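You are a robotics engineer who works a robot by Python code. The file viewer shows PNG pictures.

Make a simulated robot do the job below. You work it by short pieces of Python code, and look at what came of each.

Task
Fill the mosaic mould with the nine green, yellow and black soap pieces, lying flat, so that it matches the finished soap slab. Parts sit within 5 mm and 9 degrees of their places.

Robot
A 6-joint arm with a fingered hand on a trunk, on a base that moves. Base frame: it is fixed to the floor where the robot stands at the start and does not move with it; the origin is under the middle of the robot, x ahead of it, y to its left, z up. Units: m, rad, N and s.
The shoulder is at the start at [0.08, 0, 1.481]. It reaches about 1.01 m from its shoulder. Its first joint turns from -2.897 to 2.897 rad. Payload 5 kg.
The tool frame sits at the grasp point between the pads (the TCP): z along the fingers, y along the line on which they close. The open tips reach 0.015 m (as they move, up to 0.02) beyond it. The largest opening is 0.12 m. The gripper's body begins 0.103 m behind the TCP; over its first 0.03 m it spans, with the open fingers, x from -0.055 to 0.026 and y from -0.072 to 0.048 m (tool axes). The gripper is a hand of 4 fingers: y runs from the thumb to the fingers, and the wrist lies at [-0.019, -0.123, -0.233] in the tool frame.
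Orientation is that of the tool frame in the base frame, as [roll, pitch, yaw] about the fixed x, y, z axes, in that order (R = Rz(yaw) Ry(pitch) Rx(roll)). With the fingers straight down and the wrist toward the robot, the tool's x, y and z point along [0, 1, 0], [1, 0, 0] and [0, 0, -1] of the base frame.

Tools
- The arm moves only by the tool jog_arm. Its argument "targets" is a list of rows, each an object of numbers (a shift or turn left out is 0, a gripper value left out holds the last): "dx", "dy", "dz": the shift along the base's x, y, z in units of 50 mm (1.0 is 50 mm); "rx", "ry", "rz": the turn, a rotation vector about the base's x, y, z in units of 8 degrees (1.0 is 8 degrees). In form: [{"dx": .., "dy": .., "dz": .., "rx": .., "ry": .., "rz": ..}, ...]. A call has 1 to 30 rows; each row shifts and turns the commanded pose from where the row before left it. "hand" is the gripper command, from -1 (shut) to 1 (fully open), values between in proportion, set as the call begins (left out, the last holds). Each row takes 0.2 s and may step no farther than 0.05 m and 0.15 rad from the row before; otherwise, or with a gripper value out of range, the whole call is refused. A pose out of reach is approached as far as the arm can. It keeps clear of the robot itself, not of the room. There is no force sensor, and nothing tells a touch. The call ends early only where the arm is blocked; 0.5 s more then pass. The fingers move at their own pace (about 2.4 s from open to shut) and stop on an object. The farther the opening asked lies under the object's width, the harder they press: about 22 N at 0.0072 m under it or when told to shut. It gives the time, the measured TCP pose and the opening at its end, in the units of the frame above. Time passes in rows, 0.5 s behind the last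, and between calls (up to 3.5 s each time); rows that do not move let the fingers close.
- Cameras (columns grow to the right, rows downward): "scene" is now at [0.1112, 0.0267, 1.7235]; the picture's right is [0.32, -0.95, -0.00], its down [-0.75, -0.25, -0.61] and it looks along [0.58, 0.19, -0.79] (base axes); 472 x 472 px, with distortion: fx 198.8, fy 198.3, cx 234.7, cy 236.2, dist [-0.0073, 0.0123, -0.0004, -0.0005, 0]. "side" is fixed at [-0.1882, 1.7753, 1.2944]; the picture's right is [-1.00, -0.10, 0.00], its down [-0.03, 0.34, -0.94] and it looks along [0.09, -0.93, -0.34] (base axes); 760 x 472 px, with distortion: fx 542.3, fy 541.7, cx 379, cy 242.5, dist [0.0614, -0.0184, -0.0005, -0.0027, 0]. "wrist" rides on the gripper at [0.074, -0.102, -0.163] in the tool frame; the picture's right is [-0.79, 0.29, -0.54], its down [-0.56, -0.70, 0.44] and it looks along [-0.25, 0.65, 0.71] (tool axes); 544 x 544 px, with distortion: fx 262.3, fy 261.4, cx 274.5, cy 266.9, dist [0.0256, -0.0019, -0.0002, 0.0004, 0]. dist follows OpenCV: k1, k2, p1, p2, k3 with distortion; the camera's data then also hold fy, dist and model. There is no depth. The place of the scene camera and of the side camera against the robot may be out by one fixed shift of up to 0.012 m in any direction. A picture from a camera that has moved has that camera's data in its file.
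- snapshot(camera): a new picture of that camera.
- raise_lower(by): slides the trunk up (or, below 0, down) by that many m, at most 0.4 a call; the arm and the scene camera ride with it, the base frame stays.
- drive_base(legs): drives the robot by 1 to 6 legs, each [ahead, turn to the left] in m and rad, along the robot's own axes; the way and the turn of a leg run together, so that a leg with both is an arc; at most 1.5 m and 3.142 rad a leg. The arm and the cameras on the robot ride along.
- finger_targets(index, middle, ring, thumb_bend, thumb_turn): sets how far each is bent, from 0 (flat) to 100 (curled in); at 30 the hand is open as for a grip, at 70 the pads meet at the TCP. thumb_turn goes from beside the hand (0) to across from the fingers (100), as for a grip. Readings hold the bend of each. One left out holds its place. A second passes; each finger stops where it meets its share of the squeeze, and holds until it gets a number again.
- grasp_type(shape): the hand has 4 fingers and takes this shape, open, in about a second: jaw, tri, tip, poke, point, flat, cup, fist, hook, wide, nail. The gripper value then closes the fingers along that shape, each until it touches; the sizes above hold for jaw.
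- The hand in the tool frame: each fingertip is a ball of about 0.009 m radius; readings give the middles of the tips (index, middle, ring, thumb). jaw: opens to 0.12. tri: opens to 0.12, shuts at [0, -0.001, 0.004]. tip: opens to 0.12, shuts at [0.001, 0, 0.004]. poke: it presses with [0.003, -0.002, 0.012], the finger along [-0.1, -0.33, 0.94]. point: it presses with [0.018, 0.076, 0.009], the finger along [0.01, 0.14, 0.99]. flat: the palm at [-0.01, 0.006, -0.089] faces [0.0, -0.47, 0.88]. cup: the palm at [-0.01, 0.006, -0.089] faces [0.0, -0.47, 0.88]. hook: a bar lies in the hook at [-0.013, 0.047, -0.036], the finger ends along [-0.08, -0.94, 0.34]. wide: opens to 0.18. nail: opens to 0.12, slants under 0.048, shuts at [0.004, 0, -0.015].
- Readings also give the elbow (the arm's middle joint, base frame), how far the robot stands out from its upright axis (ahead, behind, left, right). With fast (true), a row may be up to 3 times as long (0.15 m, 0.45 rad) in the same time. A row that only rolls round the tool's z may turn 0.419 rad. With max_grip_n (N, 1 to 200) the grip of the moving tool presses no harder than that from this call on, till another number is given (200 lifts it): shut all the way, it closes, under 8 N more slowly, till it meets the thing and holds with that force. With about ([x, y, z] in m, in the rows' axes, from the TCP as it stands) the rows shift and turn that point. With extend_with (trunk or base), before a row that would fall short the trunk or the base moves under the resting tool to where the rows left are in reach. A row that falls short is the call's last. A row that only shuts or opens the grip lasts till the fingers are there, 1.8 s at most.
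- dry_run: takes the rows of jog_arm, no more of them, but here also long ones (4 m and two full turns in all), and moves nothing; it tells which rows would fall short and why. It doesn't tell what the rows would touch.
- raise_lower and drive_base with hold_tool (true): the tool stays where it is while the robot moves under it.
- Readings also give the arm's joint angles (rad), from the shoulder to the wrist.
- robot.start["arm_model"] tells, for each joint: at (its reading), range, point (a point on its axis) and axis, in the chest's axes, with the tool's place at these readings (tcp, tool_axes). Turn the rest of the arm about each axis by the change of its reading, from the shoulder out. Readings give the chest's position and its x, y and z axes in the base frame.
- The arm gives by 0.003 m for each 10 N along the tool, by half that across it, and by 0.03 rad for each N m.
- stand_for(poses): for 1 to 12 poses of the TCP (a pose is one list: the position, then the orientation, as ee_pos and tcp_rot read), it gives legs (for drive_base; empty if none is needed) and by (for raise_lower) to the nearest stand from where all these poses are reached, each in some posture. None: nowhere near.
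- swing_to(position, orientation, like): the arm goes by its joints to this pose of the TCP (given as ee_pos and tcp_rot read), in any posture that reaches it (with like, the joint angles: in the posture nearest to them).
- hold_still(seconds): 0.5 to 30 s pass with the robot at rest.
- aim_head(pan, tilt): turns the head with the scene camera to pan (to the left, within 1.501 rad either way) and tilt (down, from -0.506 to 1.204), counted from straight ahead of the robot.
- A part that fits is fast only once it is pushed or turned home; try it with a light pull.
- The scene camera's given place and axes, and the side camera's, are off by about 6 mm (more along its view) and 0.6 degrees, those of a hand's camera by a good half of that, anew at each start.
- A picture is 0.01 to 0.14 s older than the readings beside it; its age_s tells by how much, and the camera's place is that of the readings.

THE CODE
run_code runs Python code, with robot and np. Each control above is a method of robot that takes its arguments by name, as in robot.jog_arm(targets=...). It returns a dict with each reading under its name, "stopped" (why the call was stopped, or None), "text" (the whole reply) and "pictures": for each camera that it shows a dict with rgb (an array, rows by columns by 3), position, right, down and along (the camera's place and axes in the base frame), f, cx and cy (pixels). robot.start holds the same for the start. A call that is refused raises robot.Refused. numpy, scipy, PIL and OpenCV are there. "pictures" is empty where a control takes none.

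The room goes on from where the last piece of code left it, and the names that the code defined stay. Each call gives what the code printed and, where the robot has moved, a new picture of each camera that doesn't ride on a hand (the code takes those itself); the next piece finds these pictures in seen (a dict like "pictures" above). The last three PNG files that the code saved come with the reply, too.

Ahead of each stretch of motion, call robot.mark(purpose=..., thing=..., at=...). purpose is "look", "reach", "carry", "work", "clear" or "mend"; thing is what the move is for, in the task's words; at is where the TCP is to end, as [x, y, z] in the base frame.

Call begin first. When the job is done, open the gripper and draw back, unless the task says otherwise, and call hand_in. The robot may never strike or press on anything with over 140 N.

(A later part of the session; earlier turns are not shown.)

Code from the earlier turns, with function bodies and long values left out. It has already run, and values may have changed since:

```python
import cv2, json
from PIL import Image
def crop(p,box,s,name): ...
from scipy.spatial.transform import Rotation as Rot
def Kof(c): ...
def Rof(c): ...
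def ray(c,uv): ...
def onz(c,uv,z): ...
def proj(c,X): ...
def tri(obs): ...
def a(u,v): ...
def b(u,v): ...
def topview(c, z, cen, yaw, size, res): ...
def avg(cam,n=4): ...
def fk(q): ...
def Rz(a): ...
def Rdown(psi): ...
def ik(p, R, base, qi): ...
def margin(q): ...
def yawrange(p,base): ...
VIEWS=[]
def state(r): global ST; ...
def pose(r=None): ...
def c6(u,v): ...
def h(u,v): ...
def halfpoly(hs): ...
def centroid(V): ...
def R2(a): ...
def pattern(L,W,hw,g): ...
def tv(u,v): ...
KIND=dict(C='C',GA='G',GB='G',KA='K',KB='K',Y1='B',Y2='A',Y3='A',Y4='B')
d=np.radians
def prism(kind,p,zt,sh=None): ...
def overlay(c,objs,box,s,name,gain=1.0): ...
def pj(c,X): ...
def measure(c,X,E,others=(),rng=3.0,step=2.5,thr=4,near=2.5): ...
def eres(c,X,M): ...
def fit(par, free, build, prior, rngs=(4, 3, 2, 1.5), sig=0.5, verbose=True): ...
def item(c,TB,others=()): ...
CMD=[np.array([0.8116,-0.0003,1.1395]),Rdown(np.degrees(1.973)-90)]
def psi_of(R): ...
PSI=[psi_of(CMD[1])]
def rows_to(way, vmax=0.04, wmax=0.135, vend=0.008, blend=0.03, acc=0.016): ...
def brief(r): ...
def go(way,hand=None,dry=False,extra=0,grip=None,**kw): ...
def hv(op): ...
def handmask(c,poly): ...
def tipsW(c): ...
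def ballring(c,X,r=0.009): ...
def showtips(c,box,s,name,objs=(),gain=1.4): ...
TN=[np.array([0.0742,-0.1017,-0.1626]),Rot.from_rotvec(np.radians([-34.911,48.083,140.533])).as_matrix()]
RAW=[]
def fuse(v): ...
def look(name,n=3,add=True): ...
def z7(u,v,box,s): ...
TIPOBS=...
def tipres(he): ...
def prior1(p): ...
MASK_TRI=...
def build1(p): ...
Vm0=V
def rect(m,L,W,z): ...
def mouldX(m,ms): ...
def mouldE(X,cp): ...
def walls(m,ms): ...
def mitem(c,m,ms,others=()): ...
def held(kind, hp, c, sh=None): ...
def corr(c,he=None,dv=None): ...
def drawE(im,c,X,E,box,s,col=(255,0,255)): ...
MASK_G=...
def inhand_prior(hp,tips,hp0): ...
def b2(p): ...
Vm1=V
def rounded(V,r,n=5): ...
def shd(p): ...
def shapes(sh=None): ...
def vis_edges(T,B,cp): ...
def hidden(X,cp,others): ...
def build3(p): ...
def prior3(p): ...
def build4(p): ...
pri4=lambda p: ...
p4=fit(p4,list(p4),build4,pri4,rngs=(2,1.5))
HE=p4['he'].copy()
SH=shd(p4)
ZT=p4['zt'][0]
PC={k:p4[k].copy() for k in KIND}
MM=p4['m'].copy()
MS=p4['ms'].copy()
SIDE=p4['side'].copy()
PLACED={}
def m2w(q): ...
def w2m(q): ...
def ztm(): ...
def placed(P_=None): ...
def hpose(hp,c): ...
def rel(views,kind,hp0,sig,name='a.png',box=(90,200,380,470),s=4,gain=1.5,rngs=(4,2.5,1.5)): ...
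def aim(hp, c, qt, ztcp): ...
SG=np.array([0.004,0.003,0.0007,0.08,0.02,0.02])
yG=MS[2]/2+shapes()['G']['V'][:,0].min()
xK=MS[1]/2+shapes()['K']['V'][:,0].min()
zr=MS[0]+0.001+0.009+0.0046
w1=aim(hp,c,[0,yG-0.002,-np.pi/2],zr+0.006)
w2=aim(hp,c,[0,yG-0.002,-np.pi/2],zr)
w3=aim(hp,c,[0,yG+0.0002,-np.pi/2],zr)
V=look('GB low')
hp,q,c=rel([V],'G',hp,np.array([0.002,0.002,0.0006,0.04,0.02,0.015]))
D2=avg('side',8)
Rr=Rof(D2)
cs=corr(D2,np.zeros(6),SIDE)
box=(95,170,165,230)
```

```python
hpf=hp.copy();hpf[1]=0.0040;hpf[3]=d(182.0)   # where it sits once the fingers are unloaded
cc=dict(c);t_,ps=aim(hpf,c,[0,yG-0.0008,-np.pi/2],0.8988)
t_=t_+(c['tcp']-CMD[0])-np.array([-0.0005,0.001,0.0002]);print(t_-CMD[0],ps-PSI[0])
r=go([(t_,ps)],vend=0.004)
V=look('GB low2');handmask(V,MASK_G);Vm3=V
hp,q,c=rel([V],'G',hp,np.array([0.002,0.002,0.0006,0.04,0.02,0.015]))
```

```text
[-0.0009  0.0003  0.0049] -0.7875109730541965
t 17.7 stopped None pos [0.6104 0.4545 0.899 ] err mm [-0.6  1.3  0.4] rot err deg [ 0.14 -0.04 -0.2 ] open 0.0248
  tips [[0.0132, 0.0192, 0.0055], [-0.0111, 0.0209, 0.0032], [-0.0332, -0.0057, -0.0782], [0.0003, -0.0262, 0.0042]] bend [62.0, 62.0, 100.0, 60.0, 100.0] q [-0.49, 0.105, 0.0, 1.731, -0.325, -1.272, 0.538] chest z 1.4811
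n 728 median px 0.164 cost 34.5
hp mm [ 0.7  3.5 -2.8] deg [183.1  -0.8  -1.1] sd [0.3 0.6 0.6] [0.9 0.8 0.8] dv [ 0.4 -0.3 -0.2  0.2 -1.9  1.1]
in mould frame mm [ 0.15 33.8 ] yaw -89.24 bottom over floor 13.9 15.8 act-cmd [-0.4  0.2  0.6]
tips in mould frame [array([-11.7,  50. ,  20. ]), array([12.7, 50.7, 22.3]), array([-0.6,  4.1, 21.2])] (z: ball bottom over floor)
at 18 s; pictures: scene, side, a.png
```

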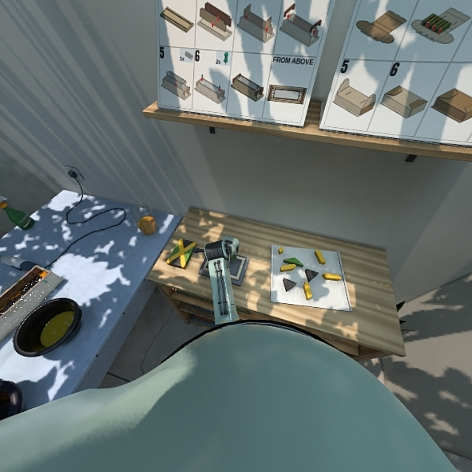

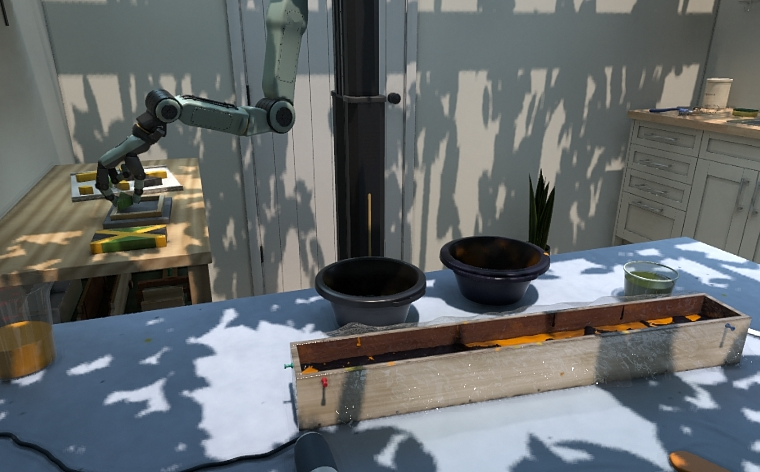

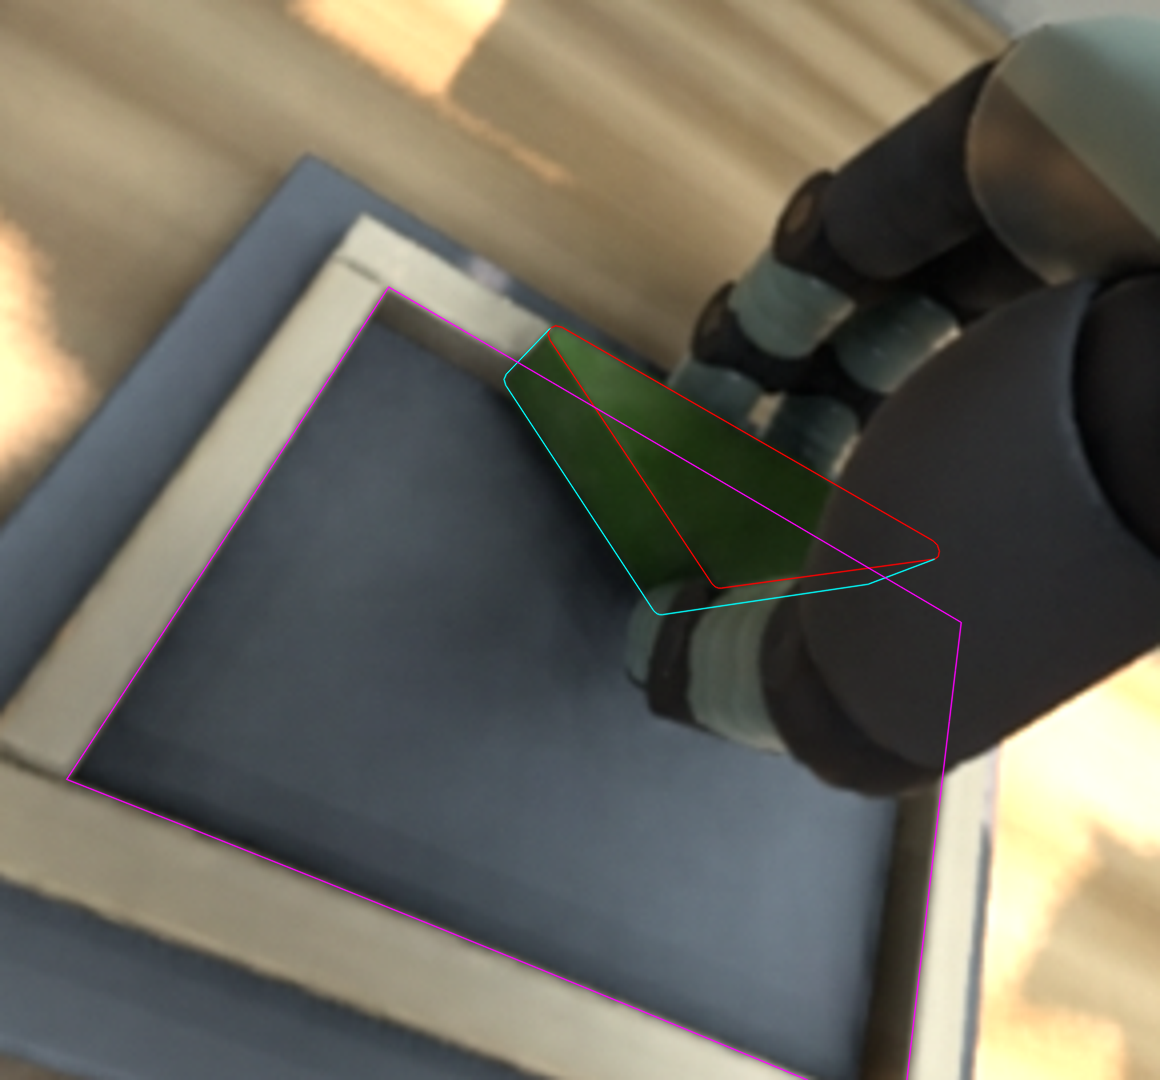

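```python
def survey(v,names=None,name='a.png',box=(90,200,380,470),s=4,gain=1.5,rngs=(5,3,1.5),dof6=False,store=True,show=True):
    vs=v if isinstance(v,list) else [v]
    names=list(PLACED) if names is None else names
    par={k:np.r_[PLACED[k],0,0,0] for k in PLACED};par.update({'dv%d'%i:w.get('dv',np.zeros(6)) for i,w in enumerate(vs)});p0={k:par[k].copy() for k in names}
    def pm(k,q):
        T,B=prism(KIND[k],m2w(q),ztm());ce=T.mean(0);Q=Rot.from_rotvec(Rz(MM[2])@[q[4],q[5],0]).as_matrix()
        return (T-ce)@Q.T+ce+[0,0,q[3]],(B-ce)@Q.T+ce+[0,0,q[3]]
    def bb(p):
        pl={k:pm(k,p[k]) for k in PLACED};out=[]
        for i,w in enumerate(vs):
            c=corr(w,HE,p['dv%d'%i])
            out+=[mitem(c,MM,MS,list(pl.values()))]+[item(c,pl[k],[pl[j] for j in pl if j!=k]+walls(MM,MS)) for k in pl]
        return out
    sg=np.array([0.004,0.004,0.1,0.008,0.15,0.15]) if dof6 else np.array([0.004,0.004,0.1,1e-5,1e-4,1e-4])
    pr=lambda p:np.concatenate([(p[k]-p0[k])/sg for k in names]+[np.r_[p['dv%d'%i][:3]/0.001,p['dv%d'%i][3:]/0.002] for i in range(len(vs))])
    p=fit(par,names+['dv%d'%i for i in range(len(vs))],bb,pr,rngs=rngs)
    for i,w in enumerate(vs):w['dv']=p['dv%d'%i]
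    for k in names:
        print(k,(p[k][:2]*1000).round(2),np.degrees(p[k][2]).round(2),('dz',(p[k][3]*1000).round(1),'tilt',np.degrees(p[k][4:]).round(1)) if dof6 else '','sd',(fit.sd[k][:2]*1000).round(2),np.degrees(fit.sd[k][2]).round(2))
        if store and not dof6:PLACED[k]=p[k][:3].copy()
    c=corr(vs[-1],HE,vs[-1]['dv'])
    if show:
        im=overlay(c,[pm(k,p[k]) for k in PLACED],box,s,None,gain);Xm=mouldX(MM,MS);drawE(im,c,Xm,[e for e in mouldE(Xm,c['position']) if e[0]<4],box,s);Image.fromarray(im).save(name)
    return c
robot.mark(purpose='clear',thing='green soap piece',at=[*map(float,CMD[0])])
r=go([(CMD[0].copy(),PSI[0])],hand=hv(0.042))
V=look('GB released');handmask(V,MASK_TRI);Vm4=V
PLACED['GB']=q.copy()
c=survey(V,['GB'])
```

```text
t 19.4 stopped None pos [0.6104 0.4545 0.899 ] err mm [-0.6  1.3  0.4] rot err deg [ 0.03 -0.09 -0.2 ] open 0.0418
  tips [[0.0115, 0.0298, 0.0051], [-0.0108, 0.0294, 0.0048], [-0.0328, -0.0083, -0.066], [-0.0002, -0.0309, 0.0047]] bend [56.0, 56.0, 95.0, 57.0, 100.0] q [-0.49, 0.105, 0.0, 1.73, -0.325, -1.272, 0.538] chest z 1.4812
n 754 median px 0.171 cost 37.4
GB [ 1.35 33.36] -88.44  sd [0.28 0.17] 0.35
at 19 s; pictures: scene, side, a.png
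```

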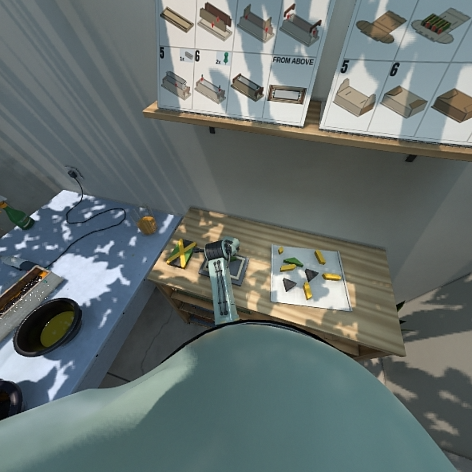

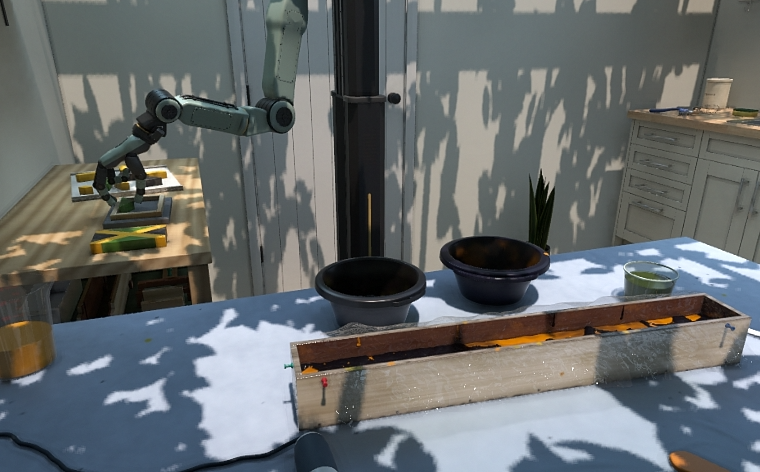

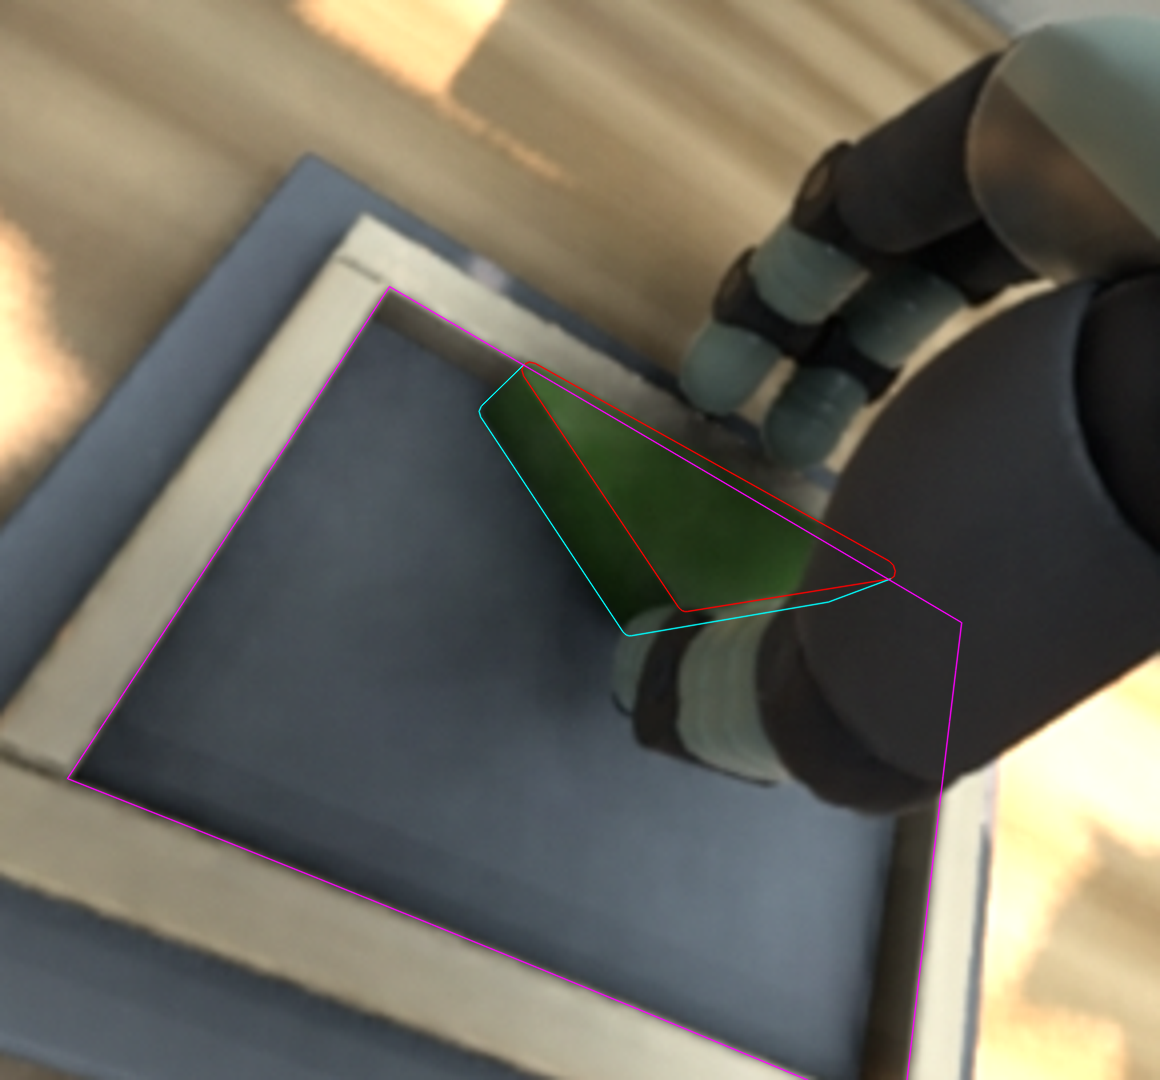

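```python
def mv(dx,dy,dz=0): return np.r_[R2(MM[2])@[dx,dy],dz]*0.001
p=CMD[0].copy()
robot.mark(purpose='work',thing='green soap piece',at=[*map(float,p+mv(11.3,11.7))])
r=go([(p+mv(7,0.5,0.3),PSI[0]),(p+mv(14,7.3,0.3),PSI[0]),(p+mv(11.3,11.7,0),PSI[0])],vend=0.002,acc=0.005,blend=0.003)
V=look('GB nudged');handmask(V,MASK_TRI);Vm5=V
PLACED['GB']=np.array([0.0005,0.035,-np.pi/2])
c=survey(V,['GB'])
```

```text
t 20.5 stopped None pos [0.6245 0.4476 0.8986] err mm [-1.7  0.2 -0. ] rot err deg [ 0.07 -0.01 -0.14] open 0.0416
  tips [[0.0115, 0.0298, 0.0051], [-0.0108, 0.0294, 0.0048], [-0.033, -0.0076, -0.0645], [-0.0002, -0.0309, 0.0047]] bend [56.0, 56.0, 95.0, 57.0, 100.0] q [-0.456, 0.117, 0.0, 1.716, -0.305, -1.26, 0.504] chest z 1.4812
n 876 median px 0.152 cost 34.3
GB [ 0.45 36.  ] -90.13  sd [0.24 0.13] 0.26
at 20 s; pictures: scene, side, a.png
```

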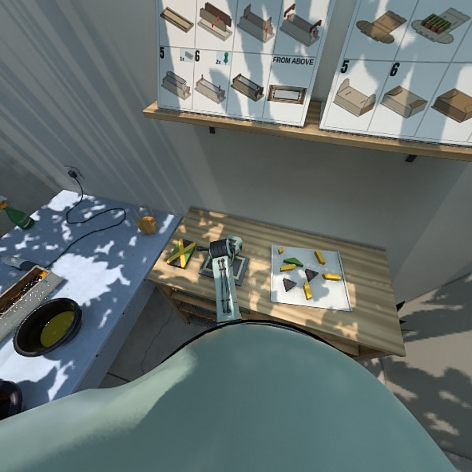

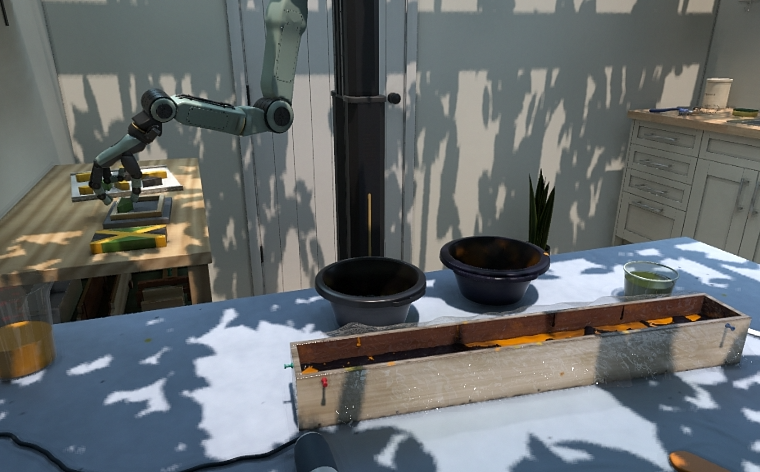

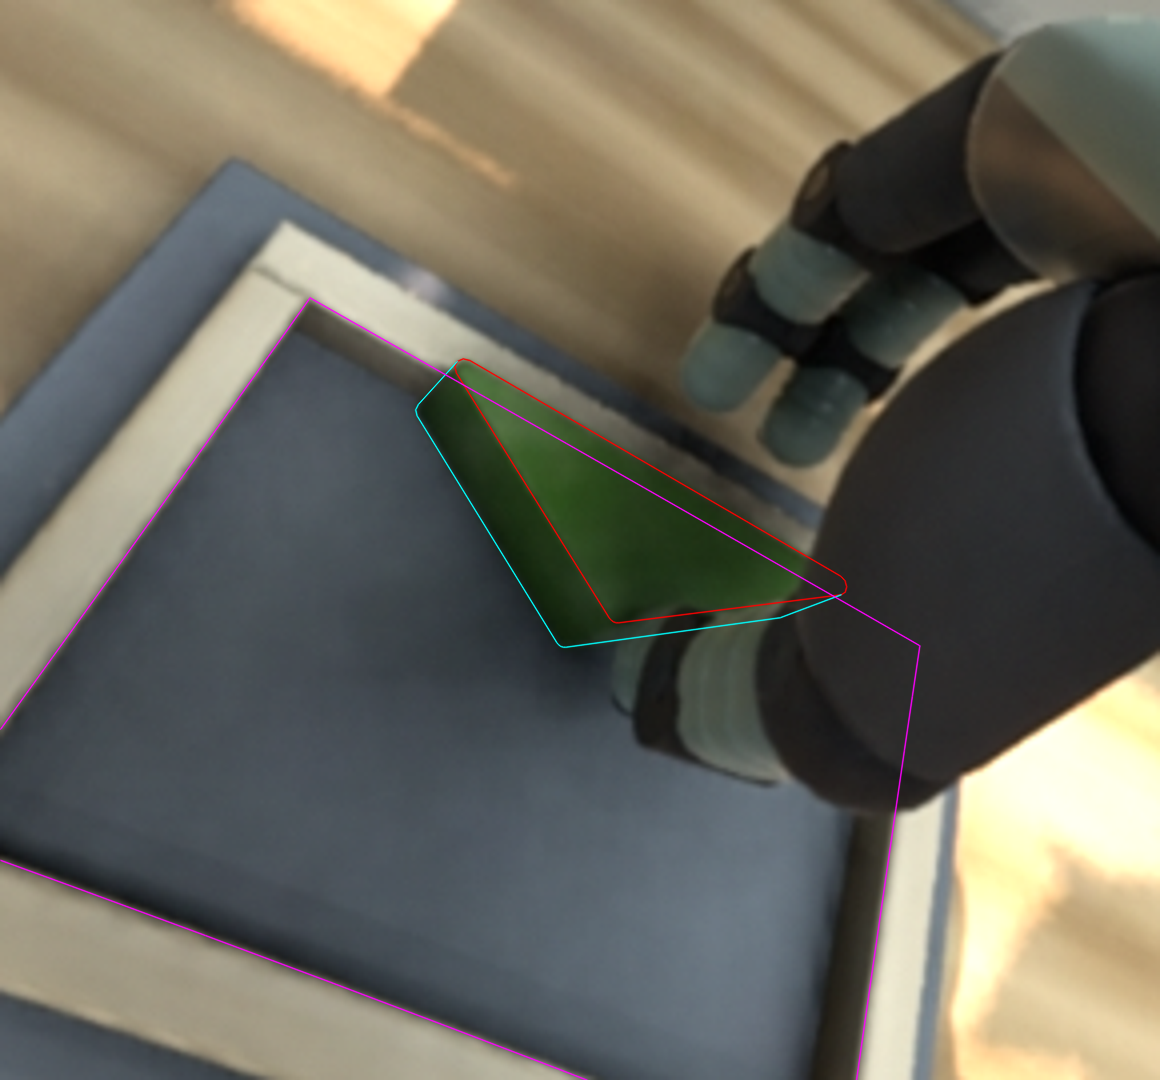

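```python
del PC['GB']
def tool_pt(c,uv,zt):
    dd=ray(c,uv)[0]@c['Rt'];o=(c['position']-c['tcp'])@c['Rt'];return o+dd*(zt-o[2])/dd[2]
c_=corr(Vm4)
print('index',tool_pt(c_,z7(716,376,(90,200),4),0.0105),'middle',tool_pt(c_,z7(798,428,(90,200),4),0.0105))
def pdist(p,Vv):
    a_=Vv;b_=np.roll(Vv,-1,0);e=b_-a_;k=np.clip(((p-a_)*e).sum(1)/(e*e).sum(1),0,1)
    dd=np.linalg.norm(p-a_-k[:,None]*e,axis=1).min()
    return -dd if ((e[:,0]*(p-a_)[:,1]-e[:,1]*(p-a_)[:,0])>0).all() else dd
def balls(xy,psi,op):
    R=Rdown(psi)[:2,:2];return np.array(xy)+np.array([[0.0113,op/2+0.009],[-0.011,op/2+0.009],[0,-op/2-0.009]])@R.T
def clear(xy,psi,op,PCs=None):
    PCs=PCs or PC;o={}
    for k in PCs:
        Vv=prism(KIND[k],PCs[k],ZT)[0][:,:2];dd=np.array([pdist(b_,Vv)-0.009 for b_ in balls(xy,psi,op)])
        if dd.min()<0.015:o[k]=(dd*1000).round(1)
    return o
def U(psi): return np.array([np.cos(d(psi)),np.sin(d(psi))])
for k,da in[('KB',120.8),('KB',-120.8),('KA',0),('KA',120.8),('KA',-120.8)]:
    ps=np.degrees(PC[k][2])+da;print(k,round(ps%360),clear(PC[k][:2]+U(ps)*0.0037,ps,0.058))
a4=np.degrees(PC['Y4'][2])
for ps in(a4+90,a4-90):
    for s_ in(0,-0.005,-0.01,-0.015):
        print('Y4',round(ps),s_,clear(PC['Y4'][:2]+U(a4)*s_,ps,0.028))
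BASE=(0.1665,0.033,0.401,1.481)
print({k:yawrange((*PC[k][:2],0.885),BASE) for k in PC},yawrange((*MM[:2],0.9),BASE))
print({k:np.degrees(v[2]).round(1) for k,v in PC.items()})
print(shapes()['K']['V0'],shapes()['A']['V0'],shapes()['C']['V0'])
```

```text
index [0.0094 0.0315 0.0105] middle [-0.0132  0.0322  0.0105]
KB 316 {'KB': array([4.7, 2.5, 7.1]), 'Y3': array([23.5, 13.9, 90.7])}
KB 74 {'KB': array([2.8, 4.4, 7.1])}
KA 77 {'GA': array([ 9.1,  3.5, 77.9]), 'KA': array([4.5, 4.3, 7.8])}
KA 198 {'KA': array([4.7, 2.5, 7.1]), 'Y3': array([10. , -1.9, 74.8])}
KA 316 {'KA': array([2.8, 4.4, 7.1]), 'Y2': array([11. ,  5.5, 80.5])}
Y4 49 0 {'GA': array([ 6.5, -3.5, 42.6]), 'Y4': array([3.6, 3.6, 3.6])}
Y4 49 -0.005 {'GA': array([ 8.7, -1.2, 44.8]), 'Y4': array([3.6, 3.6, 3.6])}
Y4 49 -0.01 {'GA': array([11.6,  1. , 47.1]), 'Y4': array([3.6, 3.6, 3.6])}
Y4 49 -0.015 {'GA': array([15.1,  3.2, 49.3]), 'Y4': array([3.6, 3.6, 3.6])}
Y4 -131 0 {'GA': array([37.6, 47.5,  1.4]), 'Y4': array([3.6, 3.6, 3.6])}
Y4 -131 -0.005 {'GA': array([39.8, 49.7,  3.7]), 'Y4': array([3.6, 3.6, 3.6])}
Y4 -131 -0.01 {'GA': array([42. , 52. ,  5.9]), 'Y4': array([3.6, 3.6, 3.6])}
Y4 -131 -0.015 {'GA': array([44.3, 54.2,  8.1]), 'Y4': array([3.6, 3.6, 3.6])}
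{'C': [-79, 101], 'GA': [-105, 115], 'KA': [-134, 126], 'KB': [-87, 113], 'Y1': [-74, 66], 'Y2': [-111, 89], 'Y3': [-95, 105], 'Y4': [-104, 156]} [-45, 155]
{'C': np.float64(18.9), 'GA': np.float64(22.8), 'KA': np.float64(77.1), 'KB': np.float64(195.3), 'Y1': np.float64(51.1), 'Y2': np.float64(-56.4), 'Y3': np.float64(43.9), 'Y4': np.float64(-40.7)}
[[-0.0175 -0.032 ]
 [ 0.035   0.    ]
 [-0.0175  0.032 ]] [[-0.0396  0.0104]
 [-0.0289 -0.0104]
 [ 0.0337 -0.0104]
 [ 0.04   -0.0001]
 [ 0.0226  0.0104]] [[-0.02    0.    ]
 [-0.     -0.0122]
 [ 0.02    0.    ]
 [ 0.      0.0122]]
at 20 s; pictures: none, as the robot has not moved
```

```python
OFF=np.array([-0.0012,0.0007,0.0])
ps=np.degrees(PC['KB'][2])+120.8-360
tgt=np.r_[PC['KB'][:2]+U(ps)*0.0037,ZT+0.04]
robot.mark(purpose='reach',thing='black soap piece',at=[*map(float,tgt[:2]),float(ZT+0.007)])
p=CMD[0].copy()
r=go([(p+mv(1,-2,45),PSI[0]),(tgt+[-0.01,0.03,0.025],ps+5),(tgt-OFF,ps)],hand=hv(0.058),blend=0.03)
V=look('KB hover');handmask(V,MASK_TRI)
showtips(corr(V),(0,0,544,544),2,'a.png',[prism(KIND[k],PC[k],ZT) for k in PC],1.0)
```

```text
t 23.3 stopped None pos [0.7021 0.1526 0.9161] err mm [ 0.4 -0.2 -0.2] rot err deg [ 0.02 -0.15 -0.12] open 0.058
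  tips [[0.0116, 0.0377, 0.0056], [-0.0109, 0.0378, 0.0057], [-0.033, -0.0076, -0.0645], [0.0003, -0.0395, 0.0043]] bend [51.0, 51.0, 95.0, 51.0, 100.0] q [-0.014, 0.052, 0.0, 1.847, -0.592, -1.613, 1.073] chest z 1.4812
at 23 s; pictures: scene, side, a.png
```

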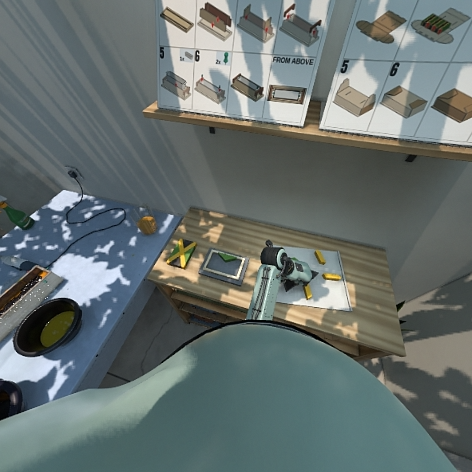

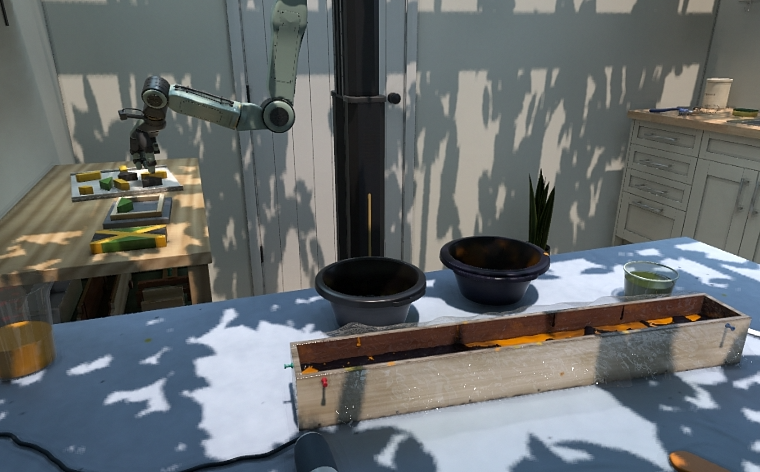

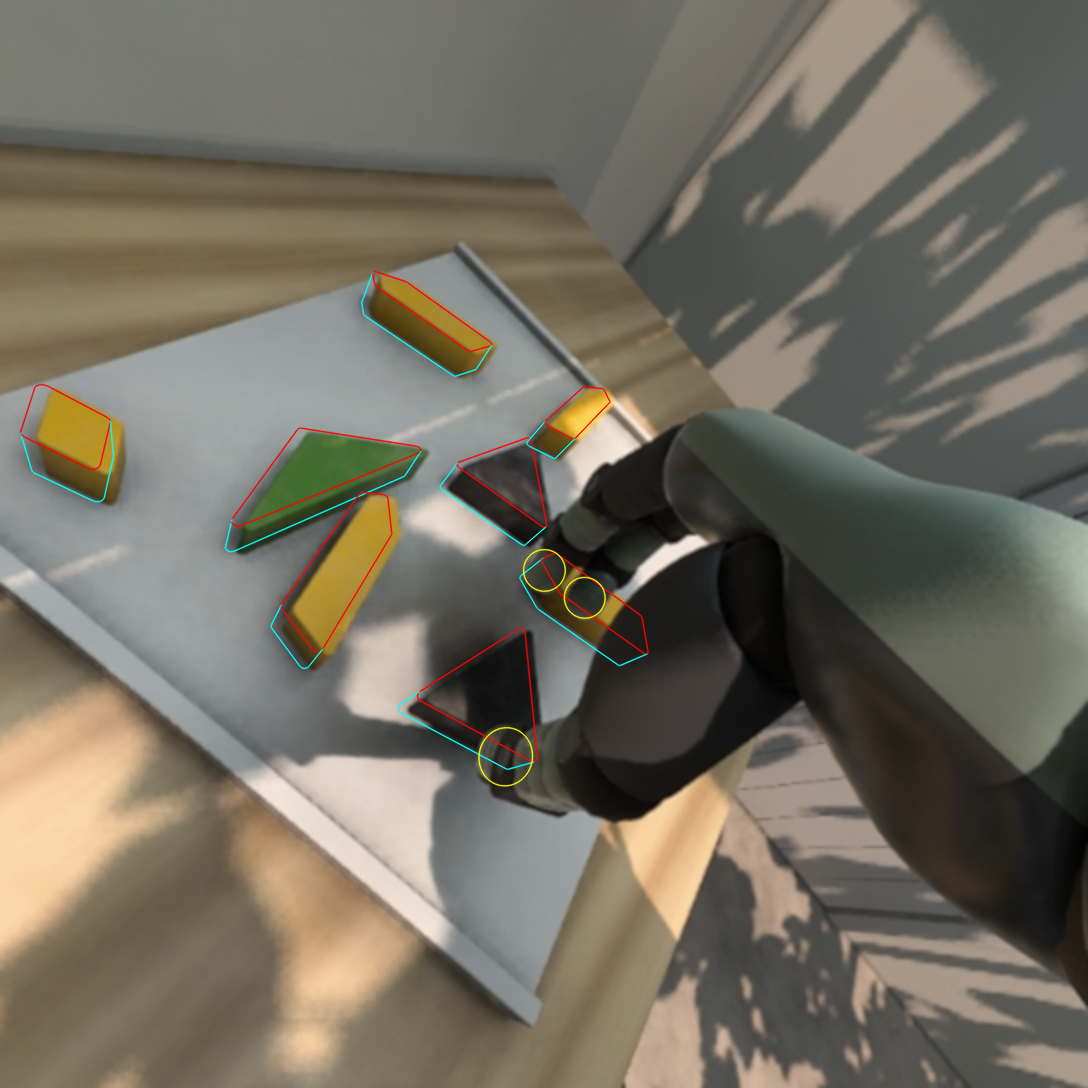

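```python
print([v['name'] for v in VIEWS])
print(np.mean([t[3].T@(t[0]-t[2]) for t in RAW],0),np.degrees(Rot.from_matrix([t[3].T@t[1] for t in RAW]).mean().as_rotvec()),TN[0])
handmask(V,np.array([(680,400),(575,470),(530,530),(515,590),(530,615),(560,615),(570,640),(590,645),(578,700),(490,725),(470,780),(530,820),(620,830),(690,805),(790,720),(860,880),(1088,1040),(1088,400)])/2)
TDIR=[(0,-0.45,0.89),(0,-0.45,0.89),(0,0.2,0.98),(0,0,1),(0,0,1),(0,-0.2,0.98)]
def tipres(he,e):
    return np.concatenate([(pj(corr(v,he),tipsW(v)[[i]]+v['Rt']@np.array(dr)*e)[0]-uv)/2.0 for (v,i,uv),dr in zip(TIPOBS,TDIR)])
# generic bundle: each entry = (view, tray pieces {name:param}, mould?, placed {name:param})
ALL=list(KIND)
BV=[(VIEWS[0],{k:k for k in ALL},False,{}),(VIEWS[1],{k:k for k in ALL},False,{})]
T1={k:k for k in ALL};T1['GA']='GA2';T2={k:v for k,v in T1.items() if k!='GB'}
BV+=[(VIEWS[2],T1,False,{}),(VIEWS[3],T1,False,{}),(Vm0,T2,True,{}),(Vm1,{},True,{}),(Vm5,{},True,{'GB':'mGB'}),(V,T2,False,{})]
for v in(Vm0,Vm1):
    mk=v['mask'].astype(np.uint8);cv2.fillPoly(mk,[np.array([(212,295),(230,274),(300,310),(300,350),(245,350)],np.int32)],1);v['mask']=mk>0
def buildB(p):
    out=[];sh=shd(p);cache={}
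    for n,(v,tr,mo,pl) in enumerate(BV):
        c=corr(v,p['he'],p['b%d'%n]);pr={}
        for k,nm in tr.items():
            if nm not in cache:cache[nm]=prism(KIND[k],p[nm],p['zt'][0],sh)
            pr[k]=cache[nm]
        for k,nm in pl.items():
            if nm not in cache:q=p[nm];cache[nm]=prism(KIND[k],np.r_[p['m'][:2]+R2(p['m'][2])@q[:2],p['m'][2]+q[2]],p['ms'][0]-p['ms'][4]+sh['H']-0.0003,sh)
            pr[k]=cache[nm]
        wl=walls(p['m'],p['ms']) if pl else []
        for k in pr: out.append(item(c,pr[k],[pr[j] for j in pr if j!=k]+wl))
        if mo: out.append(mitem(c,p['m'],p['ms'],list(pr.values())))
    return out
def priorB(p):
    r=[p['he'][:3]/0.002,p['he'][3:]/0.004,(p['sh']-[0.15,0.09,0.011,0.0006,0.022,0.002])/[0.01,0.01,0.003,0.002,0.003,0.002],tipres(p['he'],p['e'][0]),(p['e']-0.003)/0.003]
    for n in range(len(BV)): r+=[p['b%d'%n][:3]/0.0005,p['b%d'%n][3:]/0.0012]
    return np.concatenate(r)
pB={k:p4[k].copy() for k in ALL+['GA2','zt','sh','he','m','ms']};pB['mGB']=PLACED['GB'].copy();pB['e']=np.array([0.002])
for n in range(len(BV)):pB['b%d'%n]=np.zeros(6)
# start value for the new view
q=fit(pB,['b7'],lambda p:buildB(p)[-8:],lambda p:p['b7']/0.01,rngs=(8,6,4,2));print(q['b7'])
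pB=fit(q,list(q),buildB,priorB,rngs=(2.5,3,2))
for k in ['zt','sh','he','e','m','ms','mGB']+['b%d'%n for n in range(len(BV))]:print(k,(pB[k]*1000).round(2),(fit.sd[k]*1000).round(2))
print(tipres(pB['he'],pB['e'][0])*2)
```

```text
['start', 'stand', 'GA hover', 'GB hover', 'mould way in', 'GB over slot', 'GB low', 'GB low2', 'GB released', 'GB nudged', 'KB hover']
[ 0.0737 -0.1013 -0.1631] [-34.8386  48.0674 140.5368] [ 0.0742 -0.1017 -0.1626]
n 459 median px 0.091 cost 8.5
[ 0.0018  0.0036  0.0002  0.0015  0.0031 -0.0007]
n 4666 median px 0.105 cost 141.1
zt [875.78] [1.64]
sh [149.53  91.42  10.91   0.5   22.56   1.97] [0.75 0.6  0.09 0.09 0.13 0.08]
he [-1.07 -1.43 -1.19  3.38 -1.16  3.15] [0.9  0.82 1.2  0.95 0.88 0.81]
e [4.17] [1.51]
m [  579.99   442.19 -1169.52] [0.66 0.45 1.04]
ms [878.51 149.5   92.13  11.76  14.65  29.13  28.05] [1.99 0.82 0.52 0.07 0.15 0.17 0.16]
mGB [    0.39    36.31 -1571.97] [0.37 0.35 4.63]
b0 [ 0.2  -0.35  0.01 -0.44 -0.38 -0.91] [0.44 0.43 0.46 0.93 1.03 0.95]
b1 [-0.28 -0.2   0.35  0.11  0.45  0.38] [0.35 0.35 0.41 0.99 1.05 0.84]
b2 [-0.21 -0.74 -0.3  -0.3  -0.53  0.49] [0.3  0.33 0.3  1.11 1.11 0.88]
b3 [ 0.08  0.87  0.55  0.57 -0.28  0.32] [0.32 0.33 0.31 0.93 1.03 0.79]
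b4 [ 0.39 -0.17 -0.9   0.19  0.78 -0.84] [0.27 0.33 0.27 0.91 1.02 0.76]
b5 [-0.05  0.3   0.31  0.37  0.04  0.37] [0.3  0.32 0.3  0.98 1.1  0.79]
b6 [-0.21 -0.18  0.09  0.06 -0.65  0.35] [0.28 0.32 0.32 0.93 1.04 0.76]
b7 [ 0.08  0.48 -0.12  0.42  0.42 -0.27] [0.43 0.44 0.3  1.08 1.01 0.83]
[-0.0958  0.6035  0.0216  0.6714  1.853  -1.8881 -0.3572 -0.1636 -1.7516 -0.2458  1.0143 -1.9175]
at 23 s; pictures: none, as the robot has not moved
```

```python
def adopt(p):
    global HE,SH,ZT,MM,MS
    HE=p['he'].copy();SH=shd(p);ZT=p['zt'][0];MM=p['m'].copy();MS=p['ms'].copy()
    for k in PC:PC[k]=p['GA2' if k=='GA' else k].copy()
adopt(pB);PLACED['GB']=pB['mGB'].copy()
c_=corr(Vm4)
print('index',tool_pt(c_,z7(716,376,(90,200),4),0.0095),'middle',tool_pt(c_,z7(798,428,(90,200),4),0.0095))
act=V['tcp']+pB['b7'][:3];print('act-cmd',act-CMD[0],PC['KB'])
OFF=0.5*(act-CMD[0])+0.5*np.array([-0.0008,0.0005,0])
V0=shapes()['K']['V0']@R2(PC['KB'][2]).T
vx=V0[2];ps=np.degrees(np.arctan2(vx[1],vx[0]));print(ps,np.linalg.norm(vx))
side=V0[1]-V0[0];nrm=np.degrees(np.arctan2(side[0],-side[1]));print('side normal',nrm)
ps=0.5*(ps+nrm)
tgt=np.r_[PC['KB'][:2]+U(ps)*0.0045,ZT+0.0068]+Rdown(ps)@[0.0003,0,0]
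print(tgt,clear(tgt[:2],ps,0.058))
r=go([(tgt-OFF,ps)],vend=0.006)
Vp=look('KB pre',add=False)
r=go([(tgt-OFF,ps)],hand=-1,grip=5)
V=look('KB gripped',add=False);Vg=V
showtips(corr(V),(200,230,360,420),6,'a.png',[prism('K',PC['KB'],ZT)],1.8)
showtips(corr(Vp),(200,230,360,420),6,'b.png',[prism('K',PC['KB'],ZT)],1.8)
```

```text
index [0.0112 0.0279 0.0095] middle [-0.0112  0.0285  0.0095]
act-cmd [0.0006 0.0004 0.0001] [0.6951 0.1558 3.4068]
-46.20519607073899 0.036477192032649146
side normal -43.36477891495586
[0.6985 0.1528 0.8826] {'KB': array([5.1, 3.2, 6.3]), 'Y3': array([22.5, 13.2, 90. ])}
t 24.1 stopped None pos [0.696  0.1529 0.8827] err mm [-2.6  0.5  0.2] rot err deg [ 0.06 -0.1   0.22] open 0.058
  tips [[0.0116, 0.0377, 0.0056], [-0.0109, 0.0378, 0.0057], [-0.033, -0.0076, -0.0645], [0.0003, -0.0395, 0.0043]] bend [51.0, 51.0, 95.0, 51.0, 100.0] q [-0.021, 0.033, 0.0, 1.768, -0.597, -1.539, 1.138] chest z 1.4812
t 25.4 stopped None pos [0.698  0.1539 0.8833] err mm [-0.6  1.5  0.8] rot err deg [ 0.1  -0.23  0.22] open 0.0354
  tips [[0.0119, 0.0231, 0.0047], [-0.0115, 0.024, 0.005], [-0.033, -0.0076, -0.0645], [0.0002, -0.0349, 0.0038]] bend [59.0, 60.0, 95.0, 55.0, 100.0] q [-0.019, 0.033, 0.0, 1.77, -0.597, -1.539, 1.138] chest z 1.4812
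at 25 s; pictures: scene, side, a.png, b.png
```

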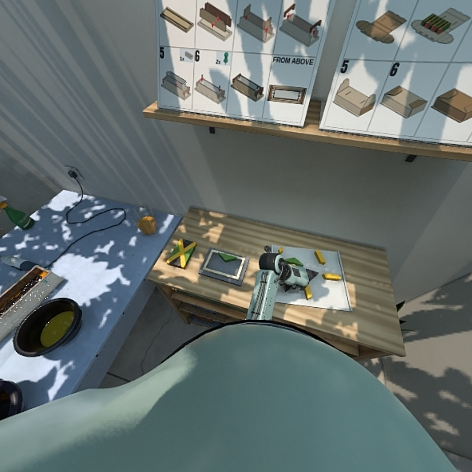

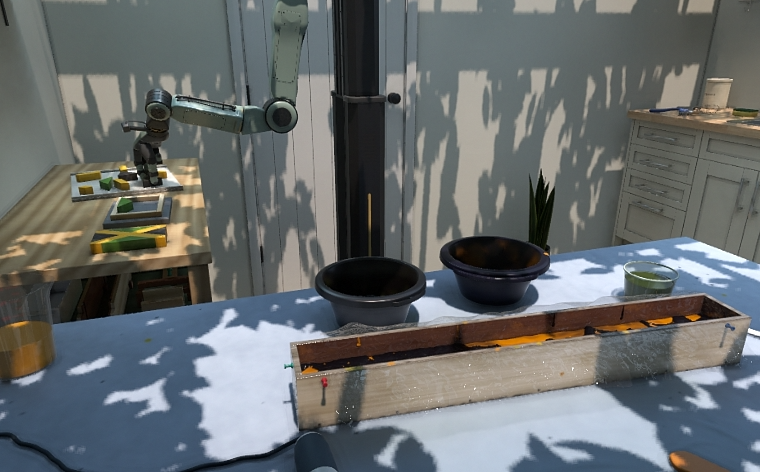

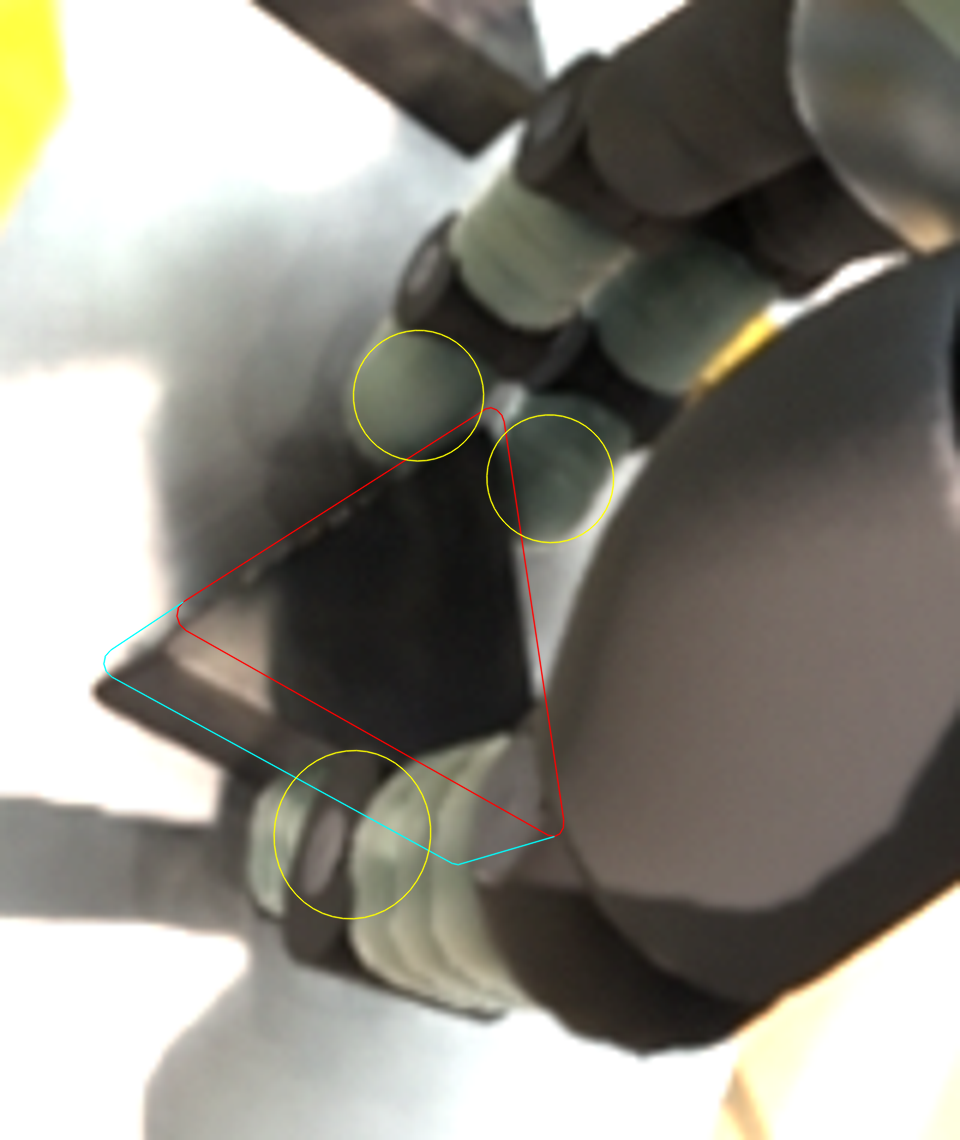

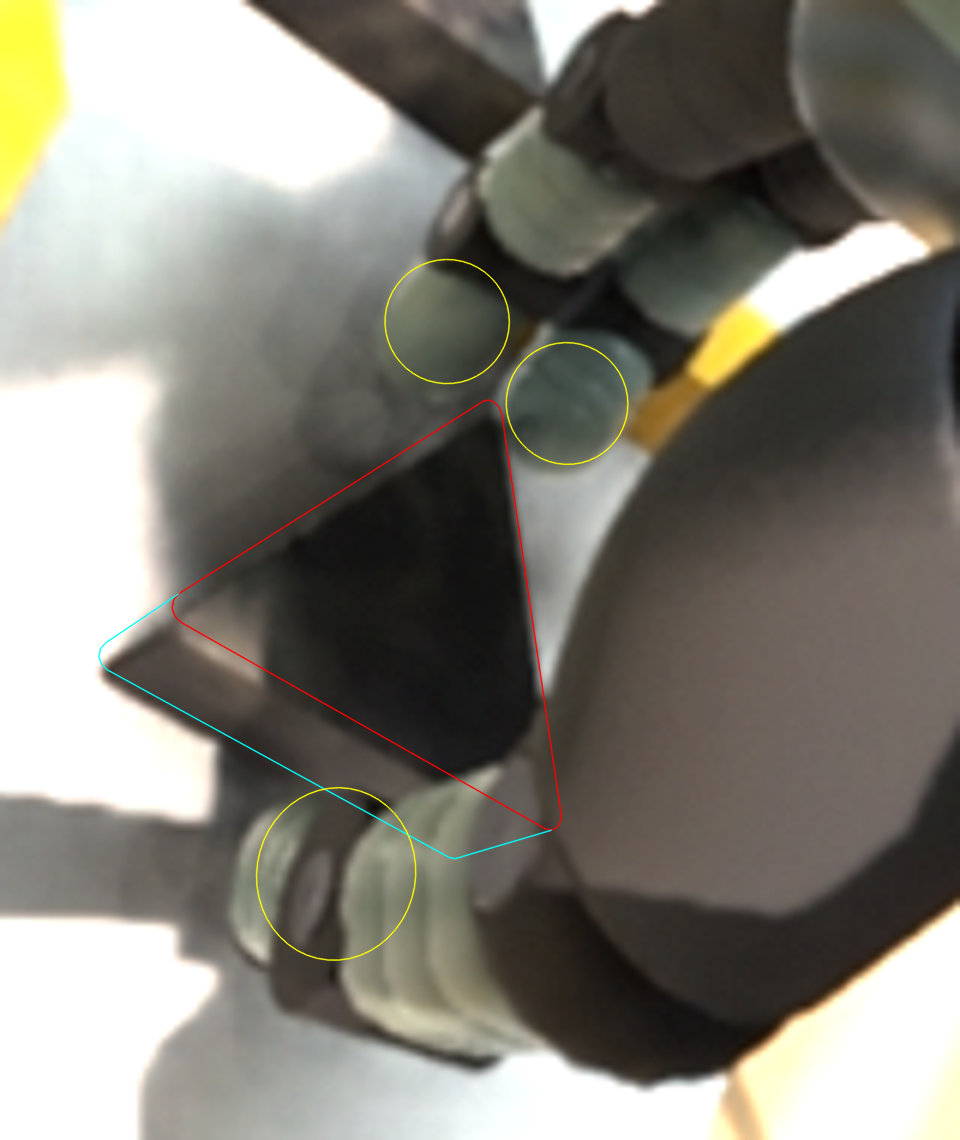

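```python
MASK_K=np.array([(680,400),(575,485),(530,550),(508,592),(520,618),(560,600),(560,630),(590,645),(578,690),(560,700),(490,712),(476,745),(500,790),(560,805),(620,820),(680,795),(790,715),(860,880),(1088,1000),(1088,400)])/2
def ontray(v,k,others=True):
    # fit view pose on the other pieces and the pose of piece k, on the tray
    oth={j:prism(KIND[j],PC[j],ZT) for j in PC if j!=k}
    def bb(p):
        c=corr(v,HE,p['dv']);me=prism(KIND[k],p['q'],ZT)
        return [item(c,me,list(oth.values()))]+[item(c,oth[j],[me]+[oth[i] for i in oth if i!=j]) for j in oth]
    p=fit(dict(q=PC[k],dv=np.zeros(6)),['q','dv'],bb,lambda p:np.r_[(p['q']-PC[k])/[0.005,0.005,0.1],p['dv'][:3]/0.0007,p['dv'][3:]/0.0015],rngs=(6,4,2))
    v['dv']=p['dv'];c=corr(v,HE,p['dv'])
    hp=np.r_[(np.r_[p['q'][:2],ZT]-c['tcp'])@c['Rt'],p['q'][2]-d(psi_of(c['Rt'])),0,0]
    print(k,p['q'],'moved mm',((p['q']-PC[k])[:2]*1000).round(1),'deg',np.degrees(p['q'][2]-PC[k][2]).round(1),'hp',(hp[:3]*1000).round(1),np.degrees(hp[3]).round(1),'act-cmd',((c['tcp']-CMD[0])*1000).round(1))
    return p['q'],hp,c
def inhand(v,kind,hp0,sig=(0.003,0.003,0.001,0.05,0.04,0.04),name='a.png',gain=1.6):
    c=corr(v);p=fit(dict(hp=hp0),['hp'],lambda p:[item(c,held(kind,p['hp'],c))],lambda p:(p['hp']-hp0)/np.array(sig),rngs=(5,3,2))
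    print('hp',(p['hp'][:3]*1000).round(1),np.degrees(p['hp'][3:]).round(1))
    if name:overlay(c,[held(kind,p['hp'],c)],(190,250,340,410),6,name,gain)
    return p['hp']
handmask(Vg,MASK_K)
q_,hp,c=ontray(Vg,'KB')
robot.mark(purpose='carry',thing='black soap piece',at=[*map(float,m2w([-0.057,0,0])[:2]),0.9])
p=CMD[0].copy()
r=go([(p+[0,0,0.015],PSI[0])],acc=0.008)
V=look('KB lifted',add=False);handmask(V,MASK_K);Vl=V
hp1=inhand(V,'K',hp)
```

```text
n 500 median px 0.089 cost 11.4
KB [0.6931 0.1577 3.4216] moved mm [-2.   1.9] deg 0.8 hp [-0.1 -7.5  7. ] 240.5 act-cmd [-0.1  0.2  0.3]
t 26.3 stopped None pos [0.6983 0.1539 0.8977] err mm [-0.3  1.5  0.2] rot err deg [ 0.14 -0.19  0.22] open 0.026
  tips [[0.0134, 0.0148, 0.0058], [-0.0109, 0.0155, 0.0066], [-0.033, -0.0076, -0.0645], [0.0006, -0.0408, 0.0038]] bend [64.0, 65.0, 95.0, 51.0, 100.0] q [-0.019, 0.037, 0.0, 1.808, -0.595, -1.574, 1.114] chest z 1.4812
n 19 median px 0.177 cost 1.5
hp [-1.5 -6.2  7.1] [238.5   1.    0.2]
at 26 s; pictures: scene, side, a.png
```

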